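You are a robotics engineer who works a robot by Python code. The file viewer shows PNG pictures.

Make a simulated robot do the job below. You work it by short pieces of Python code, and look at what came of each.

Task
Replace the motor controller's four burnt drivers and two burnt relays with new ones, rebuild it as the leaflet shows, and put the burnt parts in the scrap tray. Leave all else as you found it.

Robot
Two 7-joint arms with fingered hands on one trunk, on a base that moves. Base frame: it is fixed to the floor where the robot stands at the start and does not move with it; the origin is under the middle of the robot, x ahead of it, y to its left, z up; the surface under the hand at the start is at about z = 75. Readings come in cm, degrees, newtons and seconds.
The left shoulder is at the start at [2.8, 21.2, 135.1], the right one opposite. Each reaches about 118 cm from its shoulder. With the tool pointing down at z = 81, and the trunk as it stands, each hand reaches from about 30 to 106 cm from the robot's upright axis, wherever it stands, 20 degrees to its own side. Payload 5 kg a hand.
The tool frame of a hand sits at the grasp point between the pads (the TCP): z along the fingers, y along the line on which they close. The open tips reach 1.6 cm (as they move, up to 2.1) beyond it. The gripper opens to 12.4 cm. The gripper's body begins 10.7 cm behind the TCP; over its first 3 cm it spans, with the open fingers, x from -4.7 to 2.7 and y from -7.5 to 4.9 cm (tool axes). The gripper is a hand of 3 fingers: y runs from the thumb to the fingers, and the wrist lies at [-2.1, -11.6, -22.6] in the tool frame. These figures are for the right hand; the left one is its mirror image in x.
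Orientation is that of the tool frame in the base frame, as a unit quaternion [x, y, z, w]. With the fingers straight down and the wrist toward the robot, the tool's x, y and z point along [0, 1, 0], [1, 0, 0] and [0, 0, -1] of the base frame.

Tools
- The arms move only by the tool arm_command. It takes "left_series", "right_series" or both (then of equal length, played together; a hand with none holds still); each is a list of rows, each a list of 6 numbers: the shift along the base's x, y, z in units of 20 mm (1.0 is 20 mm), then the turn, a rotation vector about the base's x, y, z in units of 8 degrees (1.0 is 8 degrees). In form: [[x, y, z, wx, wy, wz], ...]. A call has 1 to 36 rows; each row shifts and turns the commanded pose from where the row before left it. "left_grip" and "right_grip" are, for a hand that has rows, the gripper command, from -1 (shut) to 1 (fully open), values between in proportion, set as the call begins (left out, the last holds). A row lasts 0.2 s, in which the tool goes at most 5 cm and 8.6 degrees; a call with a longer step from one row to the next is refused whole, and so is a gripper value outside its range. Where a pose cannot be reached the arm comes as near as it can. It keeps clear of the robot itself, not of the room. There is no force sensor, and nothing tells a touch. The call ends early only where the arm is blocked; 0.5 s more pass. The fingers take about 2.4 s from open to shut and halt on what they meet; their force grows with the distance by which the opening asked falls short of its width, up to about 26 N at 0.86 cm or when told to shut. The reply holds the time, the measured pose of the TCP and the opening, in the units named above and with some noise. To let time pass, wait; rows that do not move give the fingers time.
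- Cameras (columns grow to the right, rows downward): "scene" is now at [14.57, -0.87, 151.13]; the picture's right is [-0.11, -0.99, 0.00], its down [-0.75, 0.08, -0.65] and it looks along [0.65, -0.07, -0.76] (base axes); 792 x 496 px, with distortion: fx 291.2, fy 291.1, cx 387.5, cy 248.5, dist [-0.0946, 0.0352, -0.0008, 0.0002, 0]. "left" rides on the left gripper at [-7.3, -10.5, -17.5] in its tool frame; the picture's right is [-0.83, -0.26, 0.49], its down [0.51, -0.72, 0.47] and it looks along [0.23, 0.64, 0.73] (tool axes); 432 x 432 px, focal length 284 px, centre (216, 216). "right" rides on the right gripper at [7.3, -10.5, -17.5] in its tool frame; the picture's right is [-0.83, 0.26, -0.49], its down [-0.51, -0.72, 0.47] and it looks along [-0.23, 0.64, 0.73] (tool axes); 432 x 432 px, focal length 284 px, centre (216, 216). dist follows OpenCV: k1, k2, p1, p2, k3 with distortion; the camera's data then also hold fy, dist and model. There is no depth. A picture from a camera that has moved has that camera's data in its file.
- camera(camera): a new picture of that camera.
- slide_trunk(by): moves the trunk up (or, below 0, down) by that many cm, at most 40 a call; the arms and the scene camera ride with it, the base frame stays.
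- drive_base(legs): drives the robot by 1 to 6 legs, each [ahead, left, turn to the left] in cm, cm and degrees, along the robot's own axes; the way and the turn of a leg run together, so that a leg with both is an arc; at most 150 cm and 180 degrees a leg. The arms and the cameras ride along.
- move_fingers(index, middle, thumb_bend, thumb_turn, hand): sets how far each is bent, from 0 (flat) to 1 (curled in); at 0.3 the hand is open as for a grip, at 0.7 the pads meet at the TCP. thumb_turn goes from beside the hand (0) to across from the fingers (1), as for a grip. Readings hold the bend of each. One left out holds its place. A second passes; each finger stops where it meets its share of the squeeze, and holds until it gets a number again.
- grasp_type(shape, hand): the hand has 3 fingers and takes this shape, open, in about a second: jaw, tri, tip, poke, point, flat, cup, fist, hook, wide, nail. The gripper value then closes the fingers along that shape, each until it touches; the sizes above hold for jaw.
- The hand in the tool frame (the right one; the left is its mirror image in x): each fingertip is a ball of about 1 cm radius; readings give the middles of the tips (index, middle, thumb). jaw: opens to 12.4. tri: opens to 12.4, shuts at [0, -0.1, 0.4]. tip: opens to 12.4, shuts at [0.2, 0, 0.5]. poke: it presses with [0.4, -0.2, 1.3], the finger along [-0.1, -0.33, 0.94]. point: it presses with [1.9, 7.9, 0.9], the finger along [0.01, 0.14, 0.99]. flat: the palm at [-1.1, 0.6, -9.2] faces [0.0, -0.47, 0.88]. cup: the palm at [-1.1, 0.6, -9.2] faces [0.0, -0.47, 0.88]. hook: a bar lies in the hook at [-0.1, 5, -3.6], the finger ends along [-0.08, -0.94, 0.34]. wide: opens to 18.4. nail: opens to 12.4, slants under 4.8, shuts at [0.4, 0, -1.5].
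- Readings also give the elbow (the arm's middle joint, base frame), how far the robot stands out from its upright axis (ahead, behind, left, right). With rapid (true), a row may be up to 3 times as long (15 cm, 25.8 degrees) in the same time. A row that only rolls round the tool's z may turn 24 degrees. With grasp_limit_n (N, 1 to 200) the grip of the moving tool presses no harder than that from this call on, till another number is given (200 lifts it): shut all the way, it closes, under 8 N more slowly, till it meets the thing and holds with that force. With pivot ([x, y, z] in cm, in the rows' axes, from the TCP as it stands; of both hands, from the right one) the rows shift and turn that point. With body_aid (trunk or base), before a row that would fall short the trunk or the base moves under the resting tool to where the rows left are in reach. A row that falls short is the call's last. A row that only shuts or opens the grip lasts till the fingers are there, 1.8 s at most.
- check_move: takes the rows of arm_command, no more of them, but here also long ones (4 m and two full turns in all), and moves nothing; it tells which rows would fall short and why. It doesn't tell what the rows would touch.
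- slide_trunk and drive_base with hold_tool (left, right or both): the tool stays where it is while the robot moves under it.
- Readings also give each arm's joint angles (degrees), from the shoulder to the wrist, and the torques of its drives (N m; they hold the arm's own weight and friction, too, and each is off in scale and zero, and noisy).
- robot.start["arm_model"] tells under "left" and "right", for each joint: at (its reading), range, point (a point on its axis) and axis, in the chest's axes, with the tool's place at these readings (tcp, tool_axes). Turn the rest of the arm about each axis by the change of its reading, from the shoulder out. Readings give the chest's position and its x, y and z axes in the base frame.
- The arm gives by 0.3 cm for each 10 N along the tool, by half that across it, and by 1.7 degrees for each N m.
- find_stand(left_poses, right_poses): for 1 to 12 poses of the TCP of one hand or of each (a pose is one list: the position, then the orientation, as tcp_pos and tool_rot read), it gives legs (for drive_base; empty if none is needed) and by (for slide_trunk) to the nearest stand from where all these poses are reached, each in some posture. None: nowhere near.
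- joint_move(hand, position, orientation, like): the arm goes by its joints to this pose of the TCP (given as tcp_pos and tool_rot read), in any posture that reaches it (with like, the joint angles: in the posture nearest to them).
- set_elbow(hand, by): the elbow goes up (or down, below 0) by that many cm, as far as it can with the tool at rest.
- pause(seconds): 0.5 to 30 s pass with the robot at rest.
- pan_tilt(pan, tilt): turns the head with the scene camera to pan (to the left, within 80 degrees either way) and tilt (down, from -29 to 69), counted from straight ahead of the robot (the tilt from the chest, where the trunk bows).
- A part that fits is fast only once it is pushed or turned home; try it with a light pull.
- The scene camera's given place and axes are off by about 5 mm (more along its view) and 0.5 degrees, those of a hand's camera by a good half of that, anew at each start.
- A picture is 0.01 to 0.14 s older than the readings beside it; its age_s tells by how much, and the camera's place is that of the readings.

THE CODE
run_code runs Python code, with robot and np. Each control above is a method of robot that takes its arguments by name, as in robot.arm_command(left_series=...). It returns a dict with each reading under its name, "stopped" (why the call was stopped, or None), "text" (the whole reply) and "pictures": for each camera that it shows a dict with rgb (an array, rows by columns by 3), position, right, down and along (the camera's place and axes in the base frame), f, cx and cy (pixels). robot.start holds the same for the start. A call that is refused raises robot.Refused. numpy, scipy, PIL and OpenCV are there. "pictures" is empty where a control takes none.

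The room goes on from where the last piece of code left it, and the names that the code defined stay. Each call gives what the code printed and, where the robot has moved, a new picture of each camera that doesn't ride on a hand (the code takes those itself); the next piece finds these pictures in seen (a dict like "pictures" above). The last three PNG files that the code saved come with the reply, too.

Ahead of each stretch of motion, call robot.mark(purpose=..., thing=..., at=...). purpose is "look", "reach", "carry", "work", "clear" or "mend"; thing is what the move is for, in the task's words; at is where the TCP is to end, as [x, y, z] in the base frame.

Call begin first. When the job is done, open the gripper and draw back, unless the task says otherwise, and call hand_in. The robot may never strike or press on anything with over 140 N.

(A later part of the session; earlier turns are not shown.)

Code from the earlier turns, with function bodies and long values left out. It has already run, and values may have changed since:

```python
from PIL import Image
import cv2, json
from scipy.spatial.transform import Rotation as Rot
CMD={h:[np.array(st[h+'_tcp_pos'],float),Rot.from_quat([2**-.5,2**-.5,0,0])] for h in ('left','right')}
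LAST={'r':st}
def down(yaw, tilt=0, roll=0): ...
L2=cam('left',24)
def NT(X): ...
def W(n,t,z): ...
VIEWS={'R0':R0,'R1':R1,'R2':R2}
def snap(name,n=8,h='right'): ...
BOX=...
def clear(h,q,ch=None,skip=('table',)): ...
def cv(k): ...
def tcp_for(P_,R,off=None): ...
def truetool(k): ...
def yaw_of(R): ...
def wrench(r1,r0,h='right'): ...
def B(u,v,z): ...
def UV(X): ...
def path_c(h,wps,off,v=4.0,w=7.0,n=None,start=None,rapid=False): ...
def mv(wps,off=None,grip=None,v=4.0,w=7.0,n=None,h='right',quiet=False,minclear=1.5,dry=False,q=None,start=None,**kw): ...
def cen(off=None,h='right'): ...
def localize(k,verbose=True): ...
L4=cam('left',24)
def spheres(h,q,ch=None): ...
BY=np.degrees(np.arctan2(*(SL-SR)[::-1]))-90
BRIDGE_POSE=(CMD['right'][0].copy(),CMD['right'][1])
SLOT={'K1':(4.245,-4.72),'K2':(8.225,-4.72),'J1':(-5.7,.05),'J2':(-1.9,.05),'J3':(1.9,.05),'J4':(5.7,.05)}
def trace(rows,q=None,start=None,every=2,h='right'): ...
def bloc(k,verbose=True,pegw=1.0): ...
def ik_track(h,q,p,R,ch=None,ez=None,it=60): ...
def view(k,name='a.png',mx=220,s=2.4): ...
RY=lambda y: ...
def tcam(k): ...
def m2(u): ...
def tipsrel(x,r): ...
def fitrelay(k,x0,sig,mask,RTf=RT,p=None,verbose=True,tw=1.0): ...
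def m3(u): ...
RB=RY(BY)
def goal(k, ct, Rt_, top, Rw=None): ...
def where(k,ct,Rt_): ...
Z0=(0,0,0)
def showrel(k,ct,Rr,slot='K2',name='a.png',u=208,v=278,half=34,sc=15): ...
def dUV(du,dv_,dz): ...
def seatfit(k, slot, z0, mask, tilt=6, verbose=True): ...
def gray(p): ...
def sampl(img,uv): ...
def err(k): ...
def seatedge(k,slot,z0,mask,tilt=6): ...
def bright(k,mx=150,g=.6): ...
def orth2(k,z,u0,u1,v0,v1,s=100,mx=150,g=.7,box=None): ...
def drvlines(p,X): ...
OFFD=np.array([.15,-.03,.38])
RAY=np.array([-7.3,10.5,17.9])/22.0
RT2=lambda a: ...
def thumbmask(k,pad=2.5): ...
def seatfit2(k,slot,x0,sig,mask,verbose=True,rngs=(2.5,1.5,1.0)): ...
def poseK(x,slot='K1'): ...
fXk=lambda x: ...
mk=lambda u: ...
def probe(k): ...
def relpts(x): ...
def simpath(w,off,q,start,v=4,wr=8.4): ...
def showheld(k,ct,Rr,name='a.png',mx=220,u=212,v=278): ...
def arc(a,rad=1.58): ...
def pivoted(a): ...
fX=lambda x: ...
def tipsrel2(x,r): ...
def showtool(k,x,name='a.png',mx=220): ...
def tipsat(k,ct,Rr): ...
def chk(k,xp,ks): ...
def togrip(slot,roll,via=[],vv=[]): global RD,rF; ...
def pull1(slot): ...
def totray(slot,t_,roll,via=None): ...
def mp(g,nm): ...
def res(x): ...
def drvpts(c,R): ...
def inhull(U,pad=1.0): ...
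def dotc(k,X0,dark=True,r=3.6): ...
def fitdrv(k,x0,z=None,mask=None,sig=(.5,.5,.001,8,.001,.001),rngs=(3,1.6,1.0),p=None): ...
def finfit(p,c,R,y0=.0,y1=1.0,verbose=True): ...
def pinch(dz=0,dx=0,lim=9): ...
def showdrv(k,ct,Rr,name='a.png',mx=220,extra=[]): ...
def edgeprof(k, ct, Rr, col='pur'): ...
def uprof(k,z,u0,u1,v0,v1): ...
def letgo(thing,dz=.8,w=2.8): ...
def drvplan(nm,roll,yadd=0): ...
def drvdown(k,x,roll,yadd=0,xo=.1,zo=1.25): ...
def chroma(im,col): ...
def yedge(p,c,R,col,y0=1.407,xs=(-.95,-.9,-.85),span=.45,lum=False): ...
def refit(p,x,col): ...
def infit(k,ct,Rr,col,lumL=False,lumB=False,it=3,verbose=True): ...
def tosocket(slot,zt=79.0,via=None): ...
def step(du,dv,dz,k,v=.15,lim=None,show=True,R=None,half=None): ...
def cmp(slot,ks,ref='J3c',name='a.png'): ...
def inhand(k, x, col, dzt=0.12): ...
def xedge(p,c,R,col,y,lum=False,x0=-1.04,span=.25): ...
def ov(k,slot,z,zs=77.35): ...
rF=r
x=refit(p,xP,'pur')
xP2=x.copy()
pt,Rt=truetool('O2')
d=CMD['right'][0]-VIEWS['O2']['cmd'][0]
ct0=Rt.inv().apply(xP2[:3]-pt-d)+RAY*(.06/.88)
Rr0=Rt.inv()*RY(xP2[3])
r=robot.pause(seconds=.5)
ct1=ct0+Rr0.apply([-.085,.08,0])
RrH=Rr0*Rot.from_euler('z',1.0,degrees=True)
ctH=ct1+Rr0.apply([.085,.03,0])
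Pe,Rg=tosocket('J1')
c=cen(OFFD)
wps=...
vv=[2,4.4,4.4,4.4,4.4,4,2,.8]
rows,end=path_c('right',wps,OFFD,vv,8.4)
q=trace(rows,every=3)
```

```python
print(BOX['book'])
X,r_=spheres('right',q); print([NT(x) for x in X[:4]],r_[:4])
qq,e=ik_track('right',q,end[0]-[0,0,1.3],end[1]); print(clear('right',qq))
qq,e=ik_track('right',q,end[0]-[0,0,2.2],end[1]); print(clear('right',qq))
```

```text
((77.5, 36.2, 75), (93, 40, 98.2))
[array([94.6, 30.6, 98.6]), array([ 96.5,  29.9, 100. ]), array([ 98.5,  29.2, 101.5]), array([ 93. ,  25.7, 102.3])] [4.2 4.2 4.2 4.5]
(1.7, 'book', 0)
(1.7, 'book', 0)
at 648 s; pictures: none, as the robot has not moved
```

```python
robot.mark(purpose='carry',thing='new purple driver to socket J1',at=tcp_for(Pe,Rg,OFFD).round(1).tolist())
r=mv(wps,OFFD,v=vv,w=8.4); rF=r
snap('O5',12); bloc('O5'); where('O5',ctH,RrH); finfit(tcam('O5'),ctH,RrH,.25,.85)
showdrv('O5',ctH,RrH,'a.png',mx=200); view('O5','b.png')
```

```text
sim rows 35 min clear (1.7, 'book', 0) at 33 ikerr 0.01 limit margin [88. 65. 37. 29. 43. 16. 58.] end q [ 70.  49. -82.  79.  33. -37.  95.] elbow [ 70.   -1.4 116.8]
right t 655.4 tcp [116.31, -4.69, 80.52] err [-0.13  0.04  0.02] [ 0.2  0.1 -0.5] w 1.13 elbow [64.25, -28.05, 116.76] q [70.2, 49.0, -81.9, 79.7, 32.7, -37.3, 96.0]
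   tips [0.31, 1.31, 0.5] [0.1, -1.83, 0.24] tq [32.81, 13.08, 18.88, 3.66, -0.62, 0.42, 0.24]
O5 labels 6 rms px 0.08 tcp uv [-5.2   0.26 80.62] true-cmd uvz [ 0.07 -0.19  0.13] rot [ 0.18  0.23 -0.33]
   part at uvz [-5.59 -0.11 79.05] rot about u,v,z [0.1 0.  0. ]
   fins: off -0.064 yaw -1.4 amp [12, 13]
zoom origin 183 254 scale 16
at 655 s; pictures: scene, a.png, b.png
```

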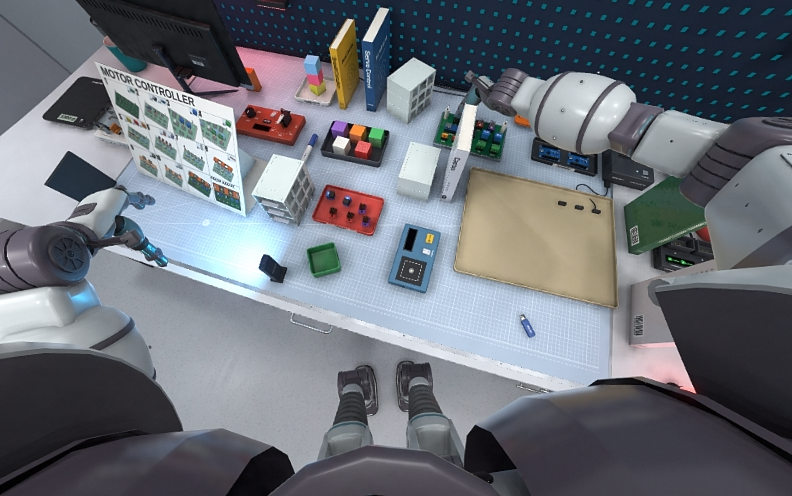

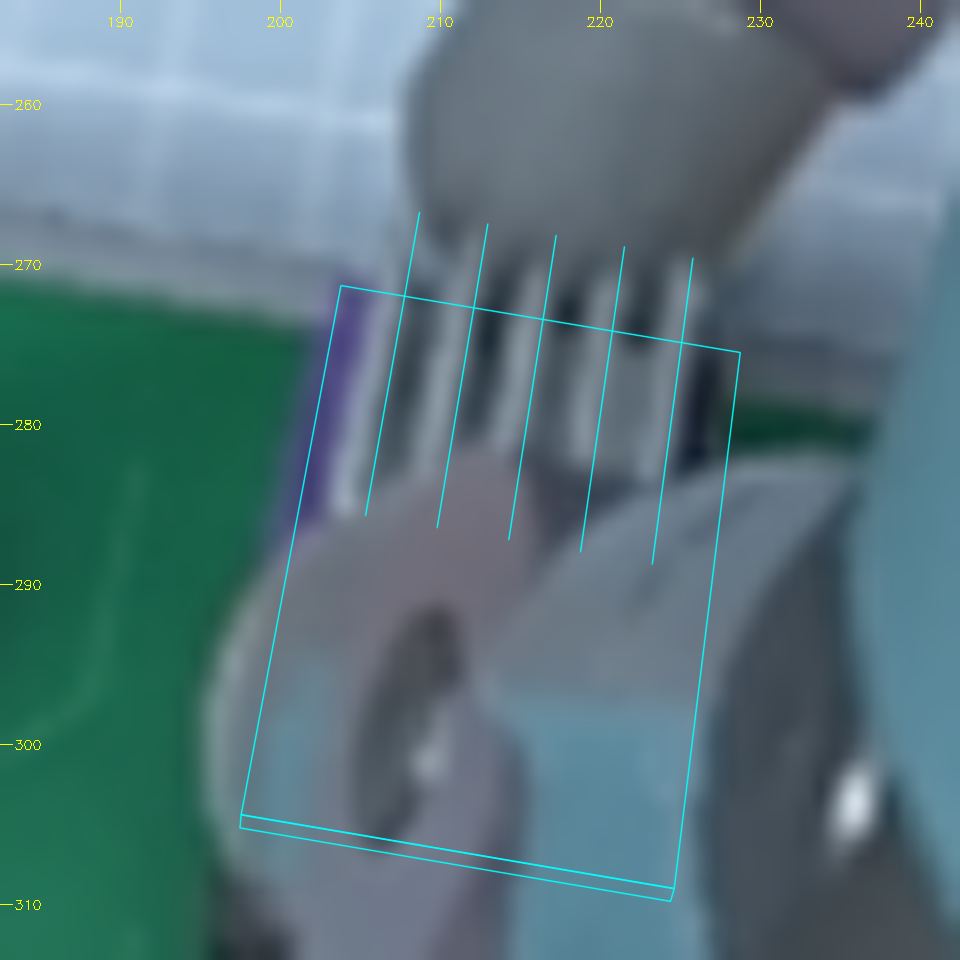

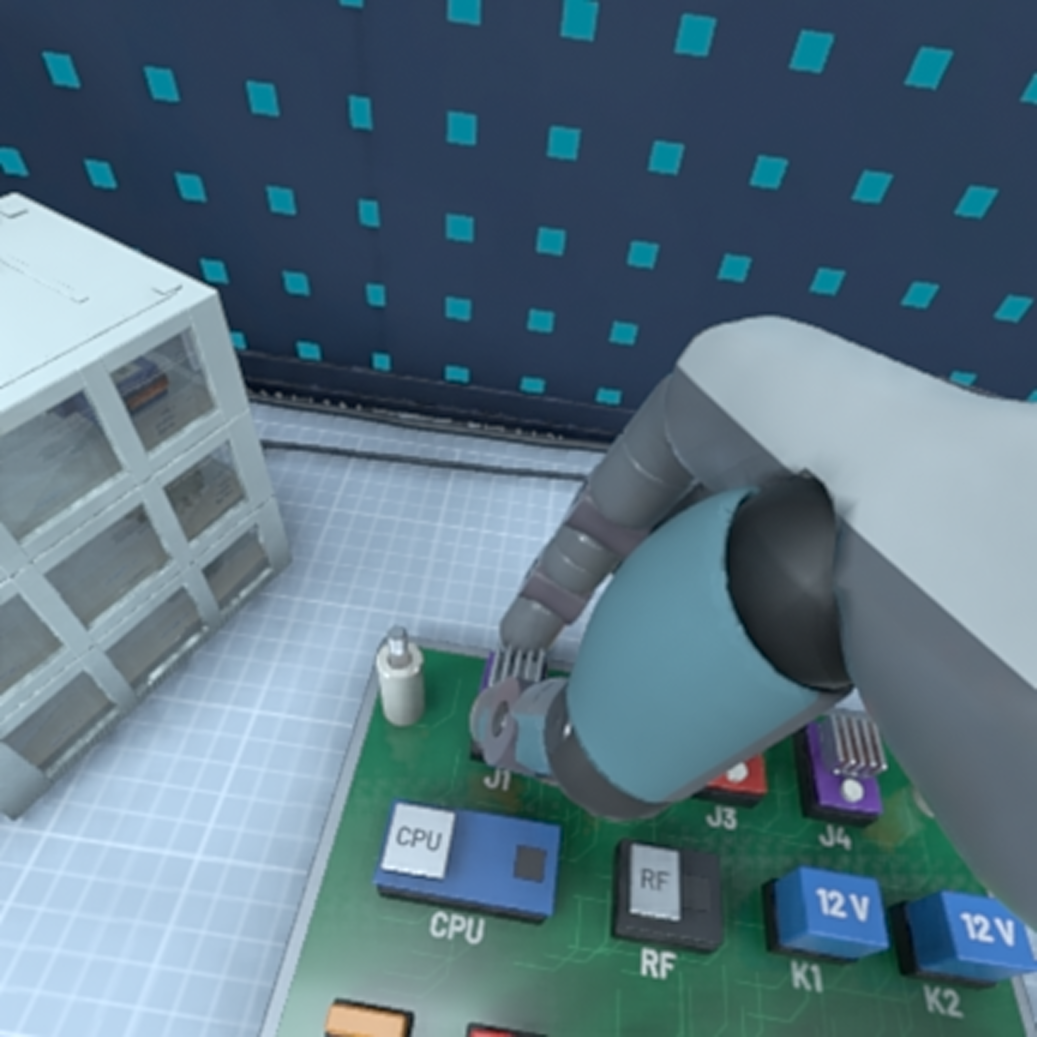

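```python
R2=RrH*Rot.from_euler('z',-2.1,degrees=True); piv=np.array([0,.55,0])
c2=ctH+RrH.apply(piv+[-.068,.03,0])-R2.apply(piv)
ctH,RrH=c2,R2; where('O5',ctH,RrH); finfit(tcam('O5'),ctH,RrH,.25,.85)
pT=tcam('O5'); print([round(xedge(pT,ctH,RrH,'pur',y),2) for y in (.2,.6,1.1)], yedge(pT,ctH,RrH,'pur',lum=True))
for k,s in (('J1b','J1'),('J1a','J1'),('J2b','J2'),('J3b','J3'),('L14','J4'),('M8','J3'),('N11','J2')):
    p=cv(k); c_=B(SLOT[s][0],0,77.82); o=finfit(p,c_,RB,0,.9,verbose=False); col='pur' if s in('J1','J4') else 'red'
    print(k,np.round(o,2),'edge',[round(xedge(p,c_,RB,col,y),2) for y in (.2,.6,1.0)],'rear',np.round(yedge(p,c_,RB,col),2))
```

```text
part at uvz [-5.68 -0.08 79.05] rot about u,v,z [ 0.1  0.  -2.1]
   fins: off 0.003 yaw 0.6 amp [12, 13]
[-0.01, 0.0, 0.0] (-0.0016988008908187524, 68.16014946034043)
J1b [0.03 1.74] edge [0.04, 0.04, 0.04] rear [ -0.04 -32.21]
J1a [0.03 0.02] edge [0.02, 0.03, 0.04] rear [ -0.05 -31.02]
J2b [0.02 0.4 ] edge [0.02, 0.02, 0.01] rear [ -0.03 -57.08]
J3b [ 0.03 -0.41] edge [0.01, 0.01, -0.02] rear [ -0.03 -69.94]
L14 [-0.    1.65] edge [0.02, 0.0, -0.03] rear [ -0.06 -44.02]
M8 [-0.01  1.51] edge [-0.01, -0.02, -0.06] rear [ -0.03 -69.74]
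N11 [0.01 1.98] edge [-0.03, -0.04, -0.03] rear [ -0.06 -71.06]
at 655 s; pictures: none, as the robot has not moved
```

```python
pg,Rg=goal('O5',ctH,RrH,B(-5.68,-.02,78.62)); print(UV(pg)-UV(CMD['right'][0]))
r=mv([(pg+[0,0,.2],Rg),(pg,Rg)],Z0,v=[.2,.2],w=2,quiet=True); rF=r
snap('O6',10); bloc('O6'); where('O6',ctH,RrH); finfit(tcam('O6'),ctH,RrH,.25,.85)
showdrv('O6',ctH,RrH,'a.png',mx=200)
```

```text
[-0.01029634  0.08356294 -0.42582459]
O6 labels 5 rms px 0.05 tcp uv [-5.26  0.38 80.25] true-cmd uvz [ 0.02 -0.14  0.17] rot [ 0.12  0.17 -0.4 ]
   part at uvz [-5.73  0.03 78.67] rot about u,v,z [ 0.1 -0.  -0.1]
   fins: off 0.005 yaw 0.5 amp [12, 13]
zoom origin 183 254 scale 16
at 656 s; pictures: scene, a.png
```

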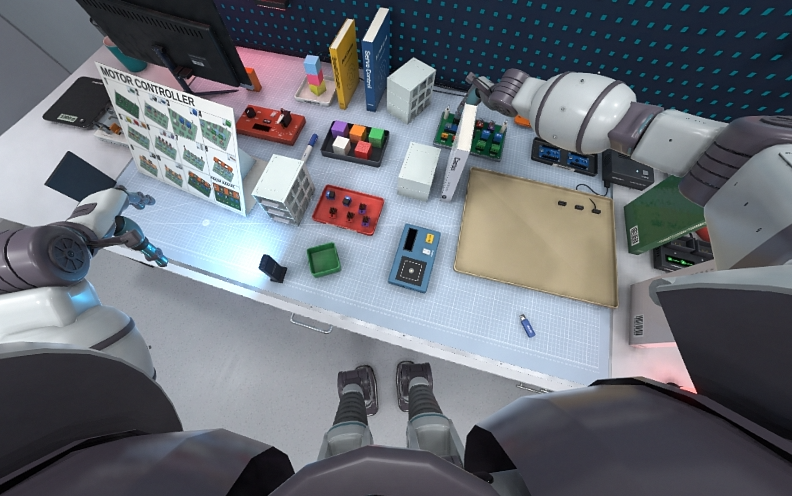

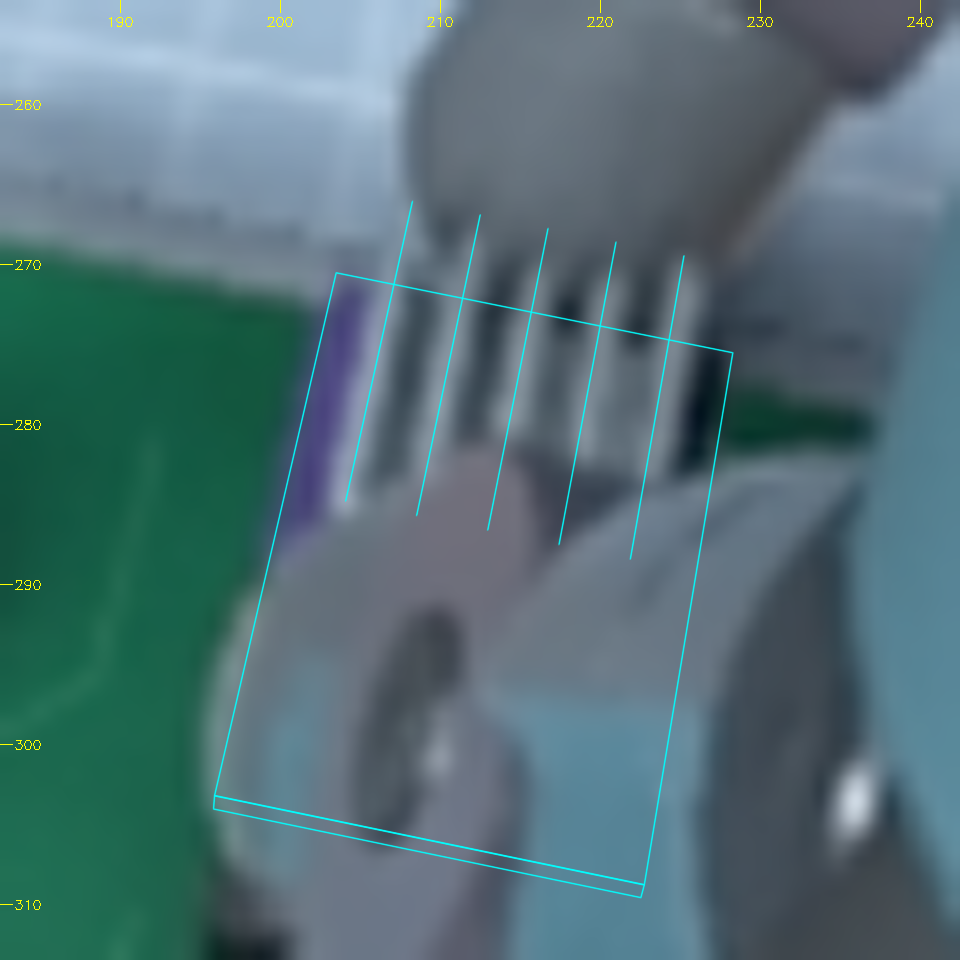

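```python
robot.mark(purpose='work',thing='push new purple driver into socket J1',at=(CMD['right'][0]-[0,0,1.1]).round(1).tolist())
r=step(.025,-.02,-.6,'O7',v=.17,half=-.1)
```

```text
O7 labels 5 rms px 0.06 tcp uv [-5.2   0.35 79.78] true-cmd uvz [ 0.05 -0.16  0.31] rot [ 0.13  0.14 -0.49]
   part at uvz [-5.67 -0.01 78.21] rot about u,v,z [ 0.1 -0.  -0.2]
   F [-1.72 -1.02 -3.52  0.15 -0.3   0.16] [0.31, 1.31, 0.5] [0.1, -1.83, 0.24] 1.13
   fins: off 0.004 yaw 0.2 amp [12, 14]
zoom origin 183 254 scale 16
at 657 s; pictures: scene, a.png
```

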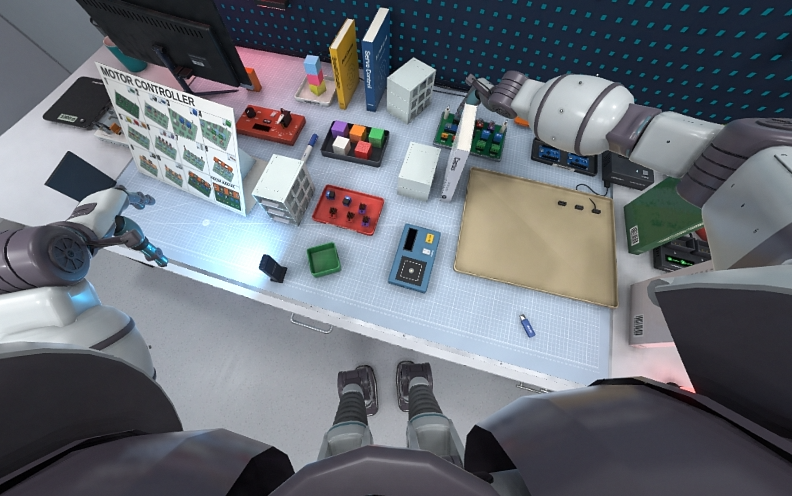

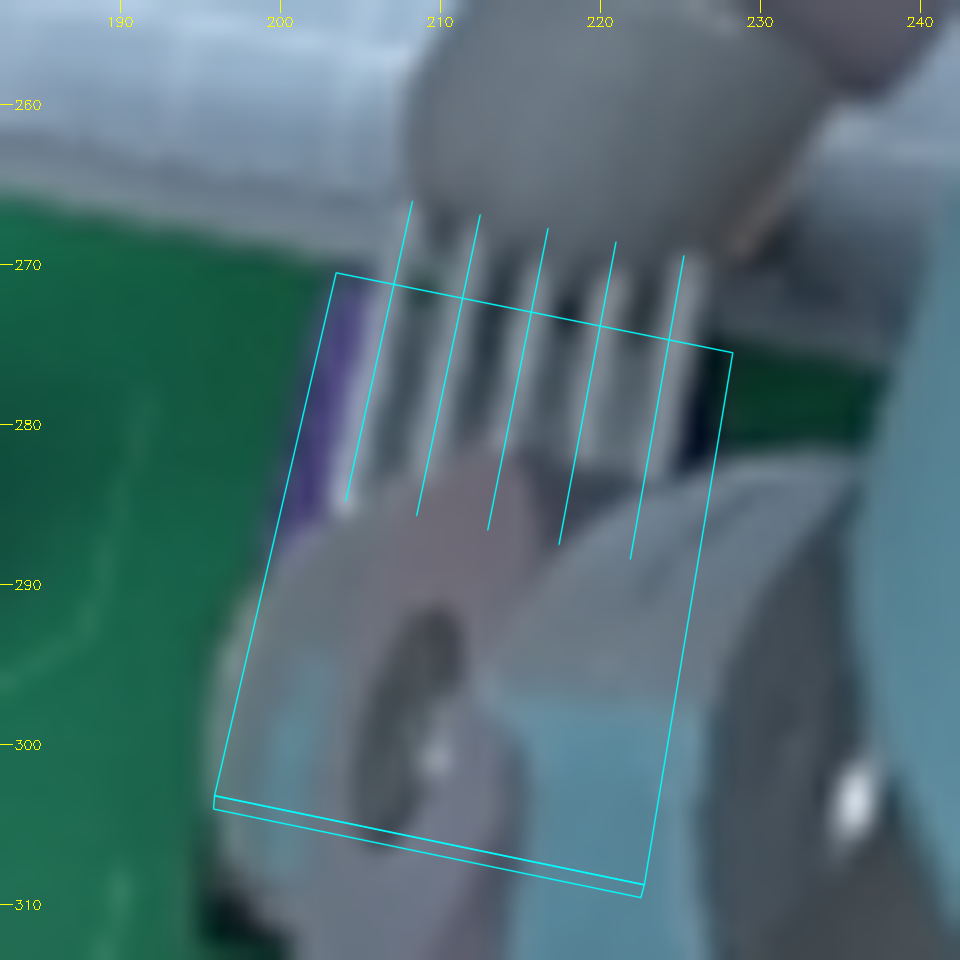

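```python
r=step(0,0,-1.0,'O8',v=.2,lim=20,show=False)
cmp('J1',['O7','O8'],ref='J1c')
```

```text
O8 labels 5 rms px 0.08 tcp uv [-5.2   0.43 79.07] true-cmd uvz [ 0.05 -0.08  0.6 ] rot [ 0.31 -0.   -0.46]
   part at uvz [-5.68  0.07 77.49] rot about u,v,z [ 0.2  0.2 -0.1]
   F [-3.08  0.45 -8.14 -0.24 -0.36 -0.3 ] [0.31, 1.31, 0.5] [0.08, -1.73, 0.3] 1.18
   fins: off 0.034 yaw 0.7 amp [10, 14]
at 659 s; pictures: scene, a.png
```

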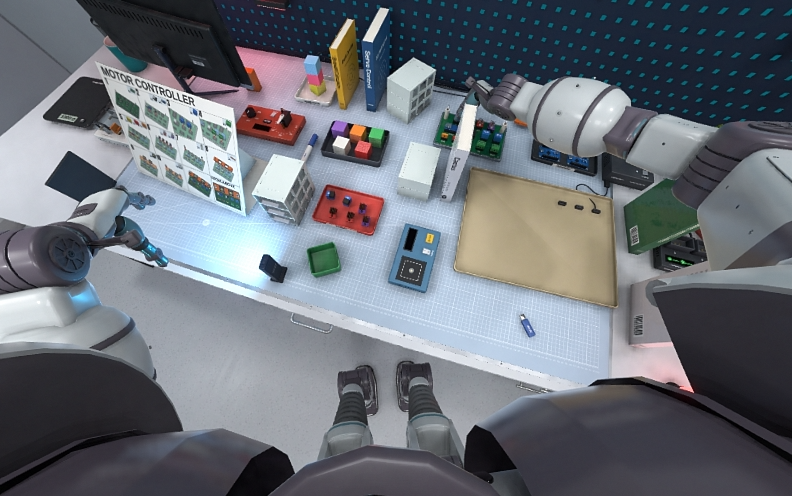

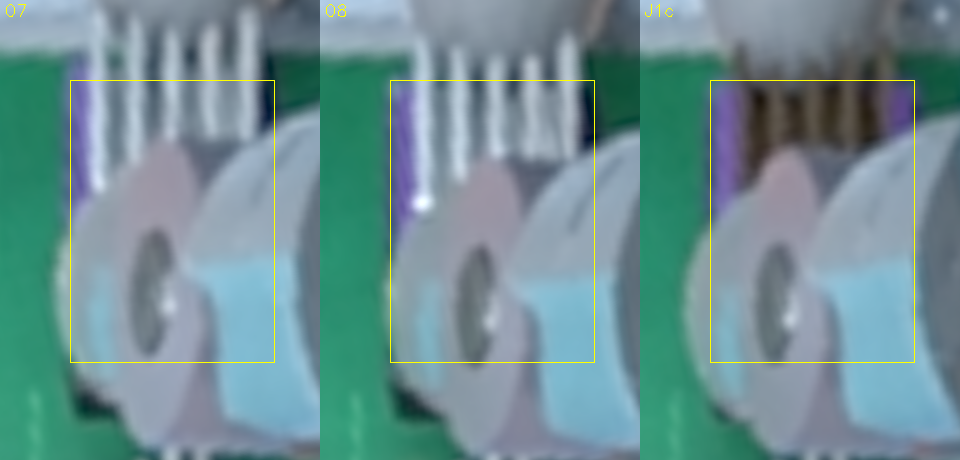

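```python
r=step(0,0,-.42,'O9',v=.15,show=False)
cmp('J1',['O8','O9'],ref='J1c')
```

```text
O9 labels 5 rms px 0.08 tcp uv [-5.23  0.43 79.01] true-cmd uvz [ 0.03 -0.07  0.96] rot [ 0.35 -0.   -0.43]
   part at uvz [-5.71  0.08 77.44] rot about u,v,z [ 0.1  0.3 -0.1]
   F [  0.49   1.35 -15.13  -0.01  -0.19   0.05] [0.31, 1.31, 0.5] [0.08, -1.73, 0.3] 1.18
   fins: off 0.028 yaw 1.1 amp [10, 13]
at 660 s; pictures: scene, a.png
```

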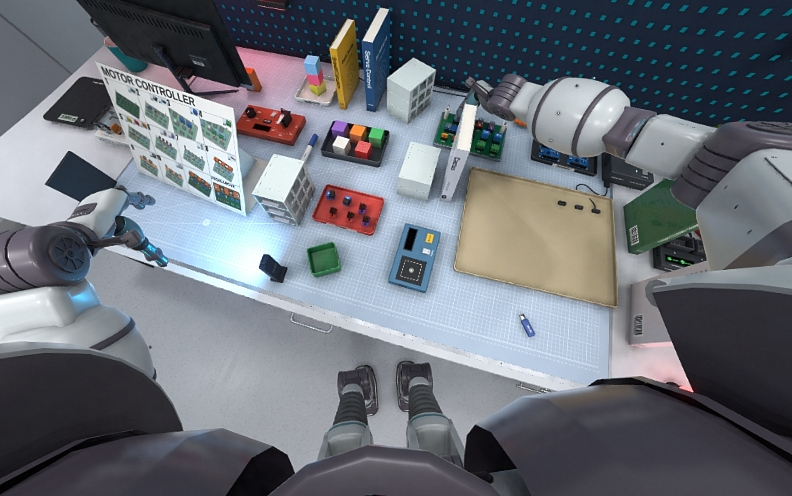

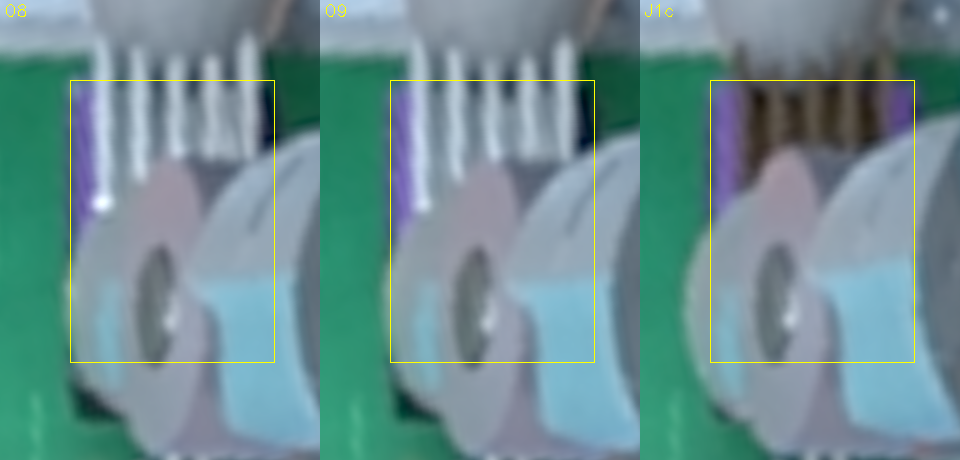

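```python
r=letgo('new purple driver in J1',dz=.8)
snap('O10',8); bloc('O10'); cmp('J1',['O9','O10'],ref='J1b',name='b.png')
c=cen(OFFD); print(NT(BRIDGE_POSE[0]),yaw_of(BRIDGE_POSE[1]))
robot.mark(purpose='reach',thing='the fan bridge',at=np.round(BRIDGE_POSE[0],1).tolist())
r=mv([(c+[0,0,3.5],None),(B(2,.8,84.5),down(BY-3,0,15)),(B(12,0,85.5),down(BY-1,0,2))],OFFD,v=[2.5,4,4])
snap('O11',12); bloc('O11'); view('O11','a.png')
```

```text
662.0 3.05 [[0.16, 2.41, 0.37], [-1.34, -0.47, -5.66], [0.01, -2.54, 0.31]] None
O10 labels 4 rms px 0.05 tcp uv [-5.19  0.35 78.93] true-cmd uvz [ 0.07 -0.16  0.08] rot [ 0.19  0.19 -0.46]
[116.7  10.6  77. ] -23.49837665232145
sim rows 8 min clear (2.2, 'book', 0) at 0 ikerr 0.0 limit margin [ 89.  72.  56.  57. 121.  66.  79.] end q [ 81.  61. -91.  87.  43. -49.  72.] elbow [ 68.1  -9.1 125. ]
right t 664.8 tcp [109.15, -20.6, 86.04] err [-0.15  0.04  0.17] [ 0.2  0.2 -0.5] w 3.05 elbow [59.42, -34.57, 124.73] q [79.8, 61.3, -89.2, 87.1, 42.6, -49.7, 71.9]
   tips [0.16, 2.41, 0.37] [0.01, -2.54, 0.31] tq [29.43, 12.29, 19.4, 1.46, -0.54, 0.02, 0.32]
O11 labels 4 rms px 0.09 tcp uv [12.22 -0.11 85.92] true-cmd uvz [ 0.06 -0.14  0.05] rot [ 0.14  0.31 -0.36]
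at 665 s; pictures: scene, b.png, a.png
```

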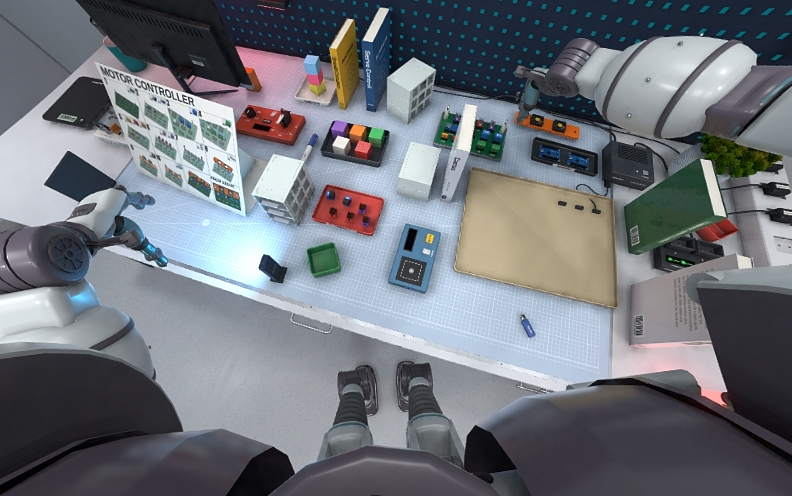

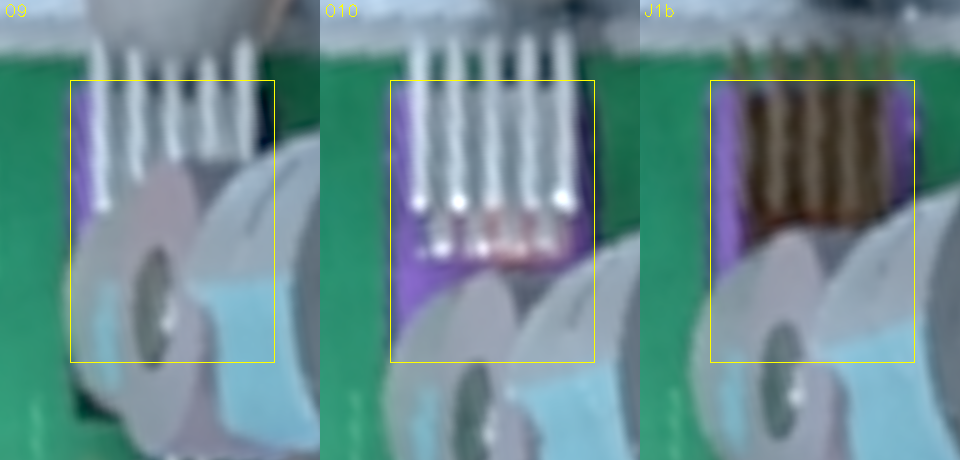

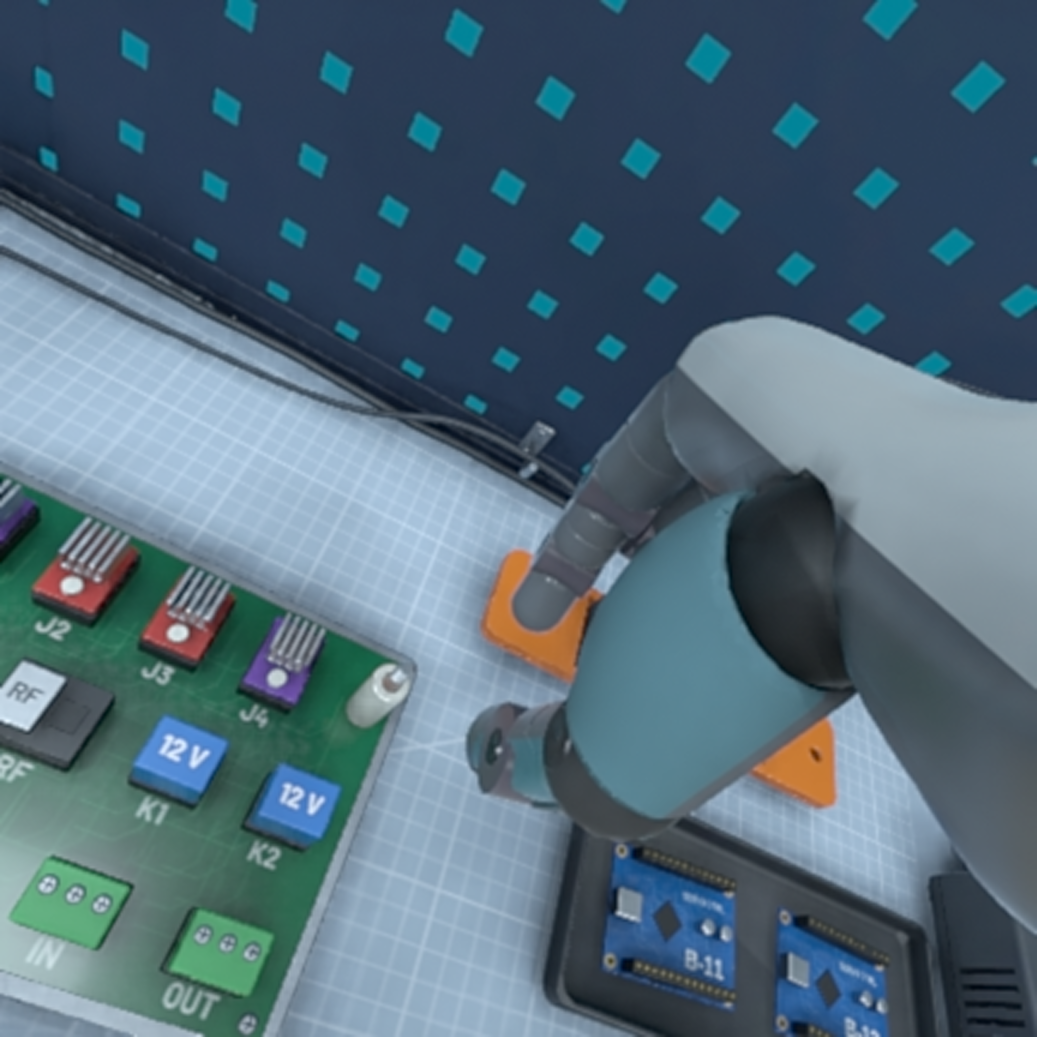

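```python
bx=[(SLOT[s][0]+.015-1.025,SLOT[s][0]+.015+1.025,-1.44,1.38) for s in ('J1','J2','J3','J4')]
a=orth2('O11',77.82,-7.2,7.4,-2.4,2.4,s=100,mx=190,box=bx)
bx=[(SLOT[s][0]+.015-.75,SLOT[s][0]+.015+.75,-.42,1.19) for s in ('J1','J2','J3','J4')]
b=orth2('O11',79.02,-7.2,7.4,-2.4,2.4,s=100,mx=190,box=bx)
Image.fromarray(np.vstack([a,b])).save('a.png')
for k,s in (('O10','J1'),('O11','J2'),('O11','J3'),('O11','J4')):
    p=cv(k); c_=B(SLOT[s][0],0,77.82); o=finfit(p,c_,RB,-.2,1.0,verbose=False); col='pur' if s in('J1','J4') else 'red'
    print(k,s,np.round(o,2),'edge',[round(xedge(p,c_,RB,col,y),2) for y in (-.9,0,.6)],'front',np.round(yedge(p,c_,RB,col,y0=-1.407,xs=(-.7,-.6)),2),np.round(yedge(p,c_,RB,col,y0=-1.407,xs=(.6,.7)),2))
```

```text
O10 J1 [0.03 0.79] edge [0.04, 0.04, 0.02] front [0.36 6.22] [-0.16 -6.98]
O11 J2 [0.05 1.33] edge [0.09, 0.04, 0.11] front [ -0.05 129.42] [ -0.03 102.43]
O11 J3 [0.03 1.41] edge [0.07, 0.01, -0.03] front [ -0.06 106.77] [-0.05 87.84]
O11 J4 [0.02 1.28] edge [0.05, 0.02, 0.02] front [-0.06 79.45] [-0.03 74.79]
at 665 s; pictures: a.png
```

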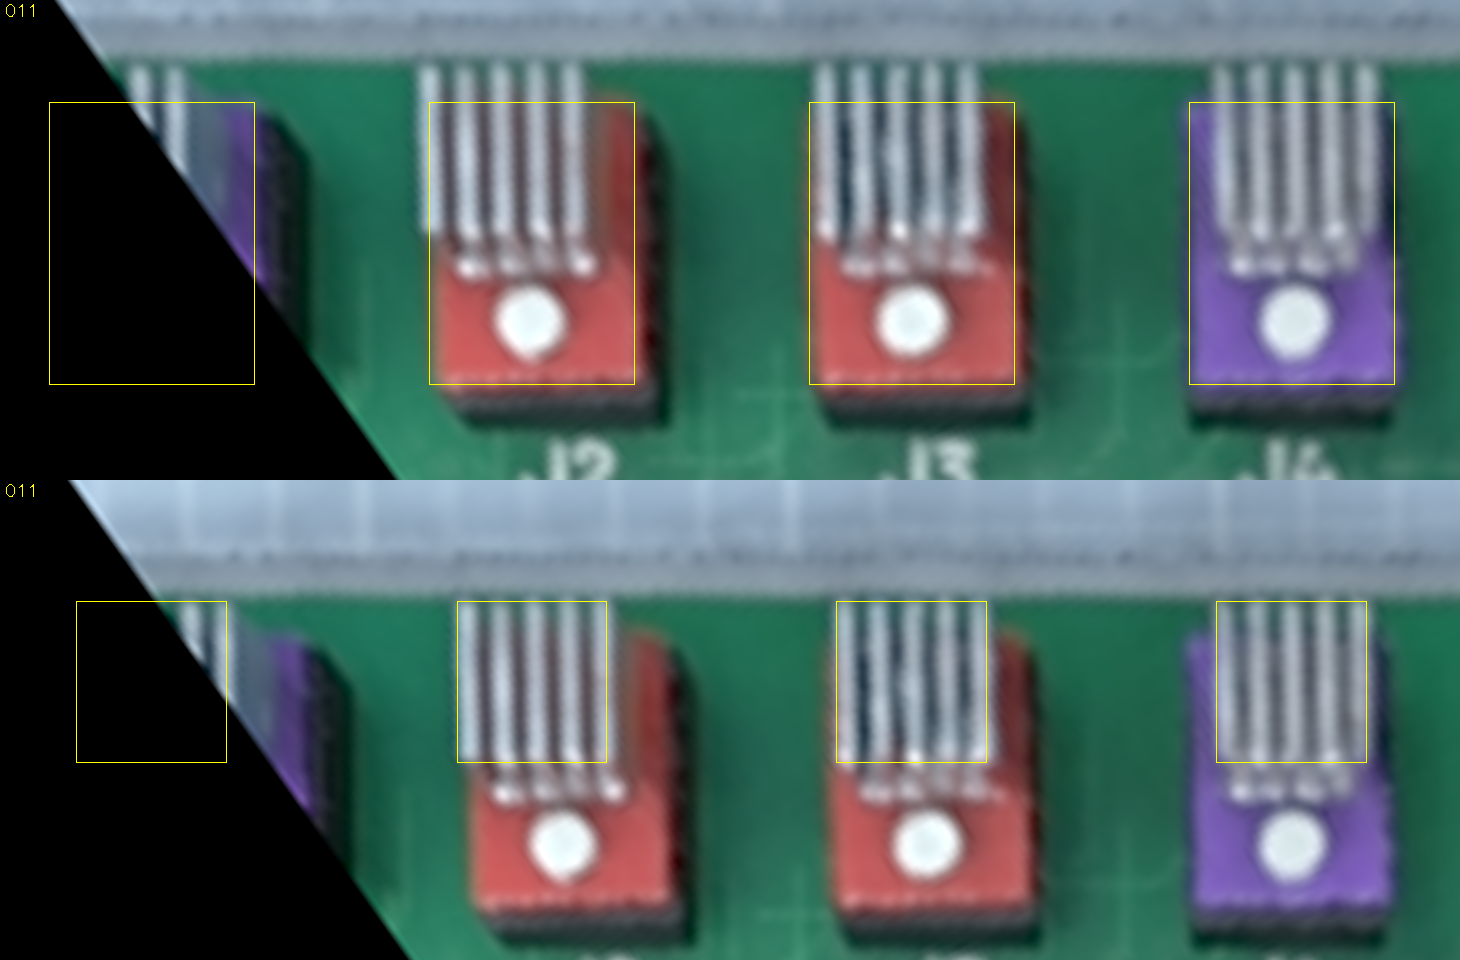

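```python
ks=list(VIEWS); print(len(ks),ks[:40])
cand=[n for n,v in globals().items() if isinstance(v,dict) and 'rgb' in v and isinstance(v['rgb'],np.ndarray)]
print([(n,globals()[n]['rgb'].shape,np.round(globals()[n]['position'])) for n in cand])
import os; print(os.listdir('.'))
```

```text
276 ['R0', 'R1', 'R2', 'R3', 'R4', 'R5', 'R6', 'R7', 'R8', 'R9', 'R10', 'R11', 'R12', 'R13', 'R14', 'R15', 'R16', 'R17', 'R18', 'R19', 'R20', 'R21', 'R22', 'R23', 'R24', 'R25', 'R26', 'R27', 'R28', 'R29', 'R30', 'R31', 'R32', 'R33', 'R34', 'R35', 'R36', 'R37', 'R38', 'R39']
[('S0', (496, 792, 3), array([ 15.,  -1., 151.])), ('L0', (432, 432, 3), array([ 71.,  17., 118.])), ('R0', (432, 432, 3), array([ 50., -17., 113.])), ('pp', (432, 432, 3), array([ 50., -17., 113.])), ('p', (432, 432, 3), array([103., -10., 104.])), ('L1', (432, 432, 3), array([ 53.,  31., 119.])), ('S1', (496, 792, 3), array([ 15.,  -1., 151.])), ('L2', (432, 432, 3), array([ 58.,  77., 111.])), ('S2', (496, 792, 3), array([ 15.,  -1., 151.])), ('p2', (432, 432, 3), array([117.,  -7., 102.])), ('L3', (432, 432, 3), array([50., 28., 97.])), ('S3', (496, 792, 3), array([ 12.,  -1., 149.])), ('R1', (432, 432, 3), array([ 42., -28., 115.])), ('S4', (496, 792, 3), array([ 12.,  -1., 149.])), ('S5', (496, 792, 3), array([ 45.,  26., 149.])), ('R3', (432, 432, 3), array([100.,  -4., 108.])), ('R4', (432, 432, 3), array([120.,  -9., 103.])), ('R_', (432, 432, 3), array([114.,  -6., 100.])), ('R6', (432, 432, 3), array([120.,  -9.,  98.])), ('R7', (432, 432, 3), array([108.,  -5.,  98.])), ('R8', (432, 432, 3), array([100., -24.,  98.])), ('R9', (432, 432, 3), array([100., -25.,  98.])), ('R10', (432, 432, 3), array([116.,  -6.,  98.])), ('R11', (432, 432, 3), array([116.,  -6.,  98.])), ('R12', (432, 432, 3), array([116.,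  -6.,  98.])), ('R17', (432, 432, 3), array([108.,  -5.,  97.])), ('R18', (432, 432, 3), array([117.,  -7., 102.])), ('R22', (432, 432, 3), array([109.,  -5., 100.])), ('R30', (432, 432, 3), array([100., -25., 101.])), ('V', (432, 432, 3), array([114.,  -5., 100.])), ('L4', (432, 432, 3), array([ 65.,  62., 111.])), ('L_', (432, 432, 3), array([ 65.,  62., 111.])), ('p1', (432, 432, 3), array([80., 11., 95.])), ('pT', (432, 432, 3), array([  7., -10., -17.])), ('pE', (432, 432, 3), array([  7., -10., -17.])), ('pF1', (432, 432, 3), array([  7., -10., -17.])), ('p3', (432, 432, 3), array([84., -4., 97.])), ('sc', (496, 792, 3), array([ 45.,  26., 149.]))]
['now.json', '.link', 'r.png', '.new', 'a.png', '.mark', 'c.png', 's.png', 'scene.png', '.shown', 'l.png', 'printed.txt', 'left.png', 'pics', 'b.png', 'right.png']
at 665 s; pictures: none, as the robot has not moved
```

```python
Image.fromarray(cv2.resize(L2['rgb'],None,fx=3,fy=3,interpolation=cv2.INTER_CUBIC)).save('a.png')
Image.fromarray(cv2.resize(L4['rgb'],None,fx=3,fy=3,interpolation=cv2.INTER_CUBIC)).save('b.png')
snap('LL',16,h='left'); Image.fromarray(cv2.resize(VIEWS['LL']['rgb'],None,fx=3,fy=3,interpolation=cv2.INTER_CUBIC)).save('c.png')
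```

```text
at 665 s; pictures: a.png, b.png, c.png
```

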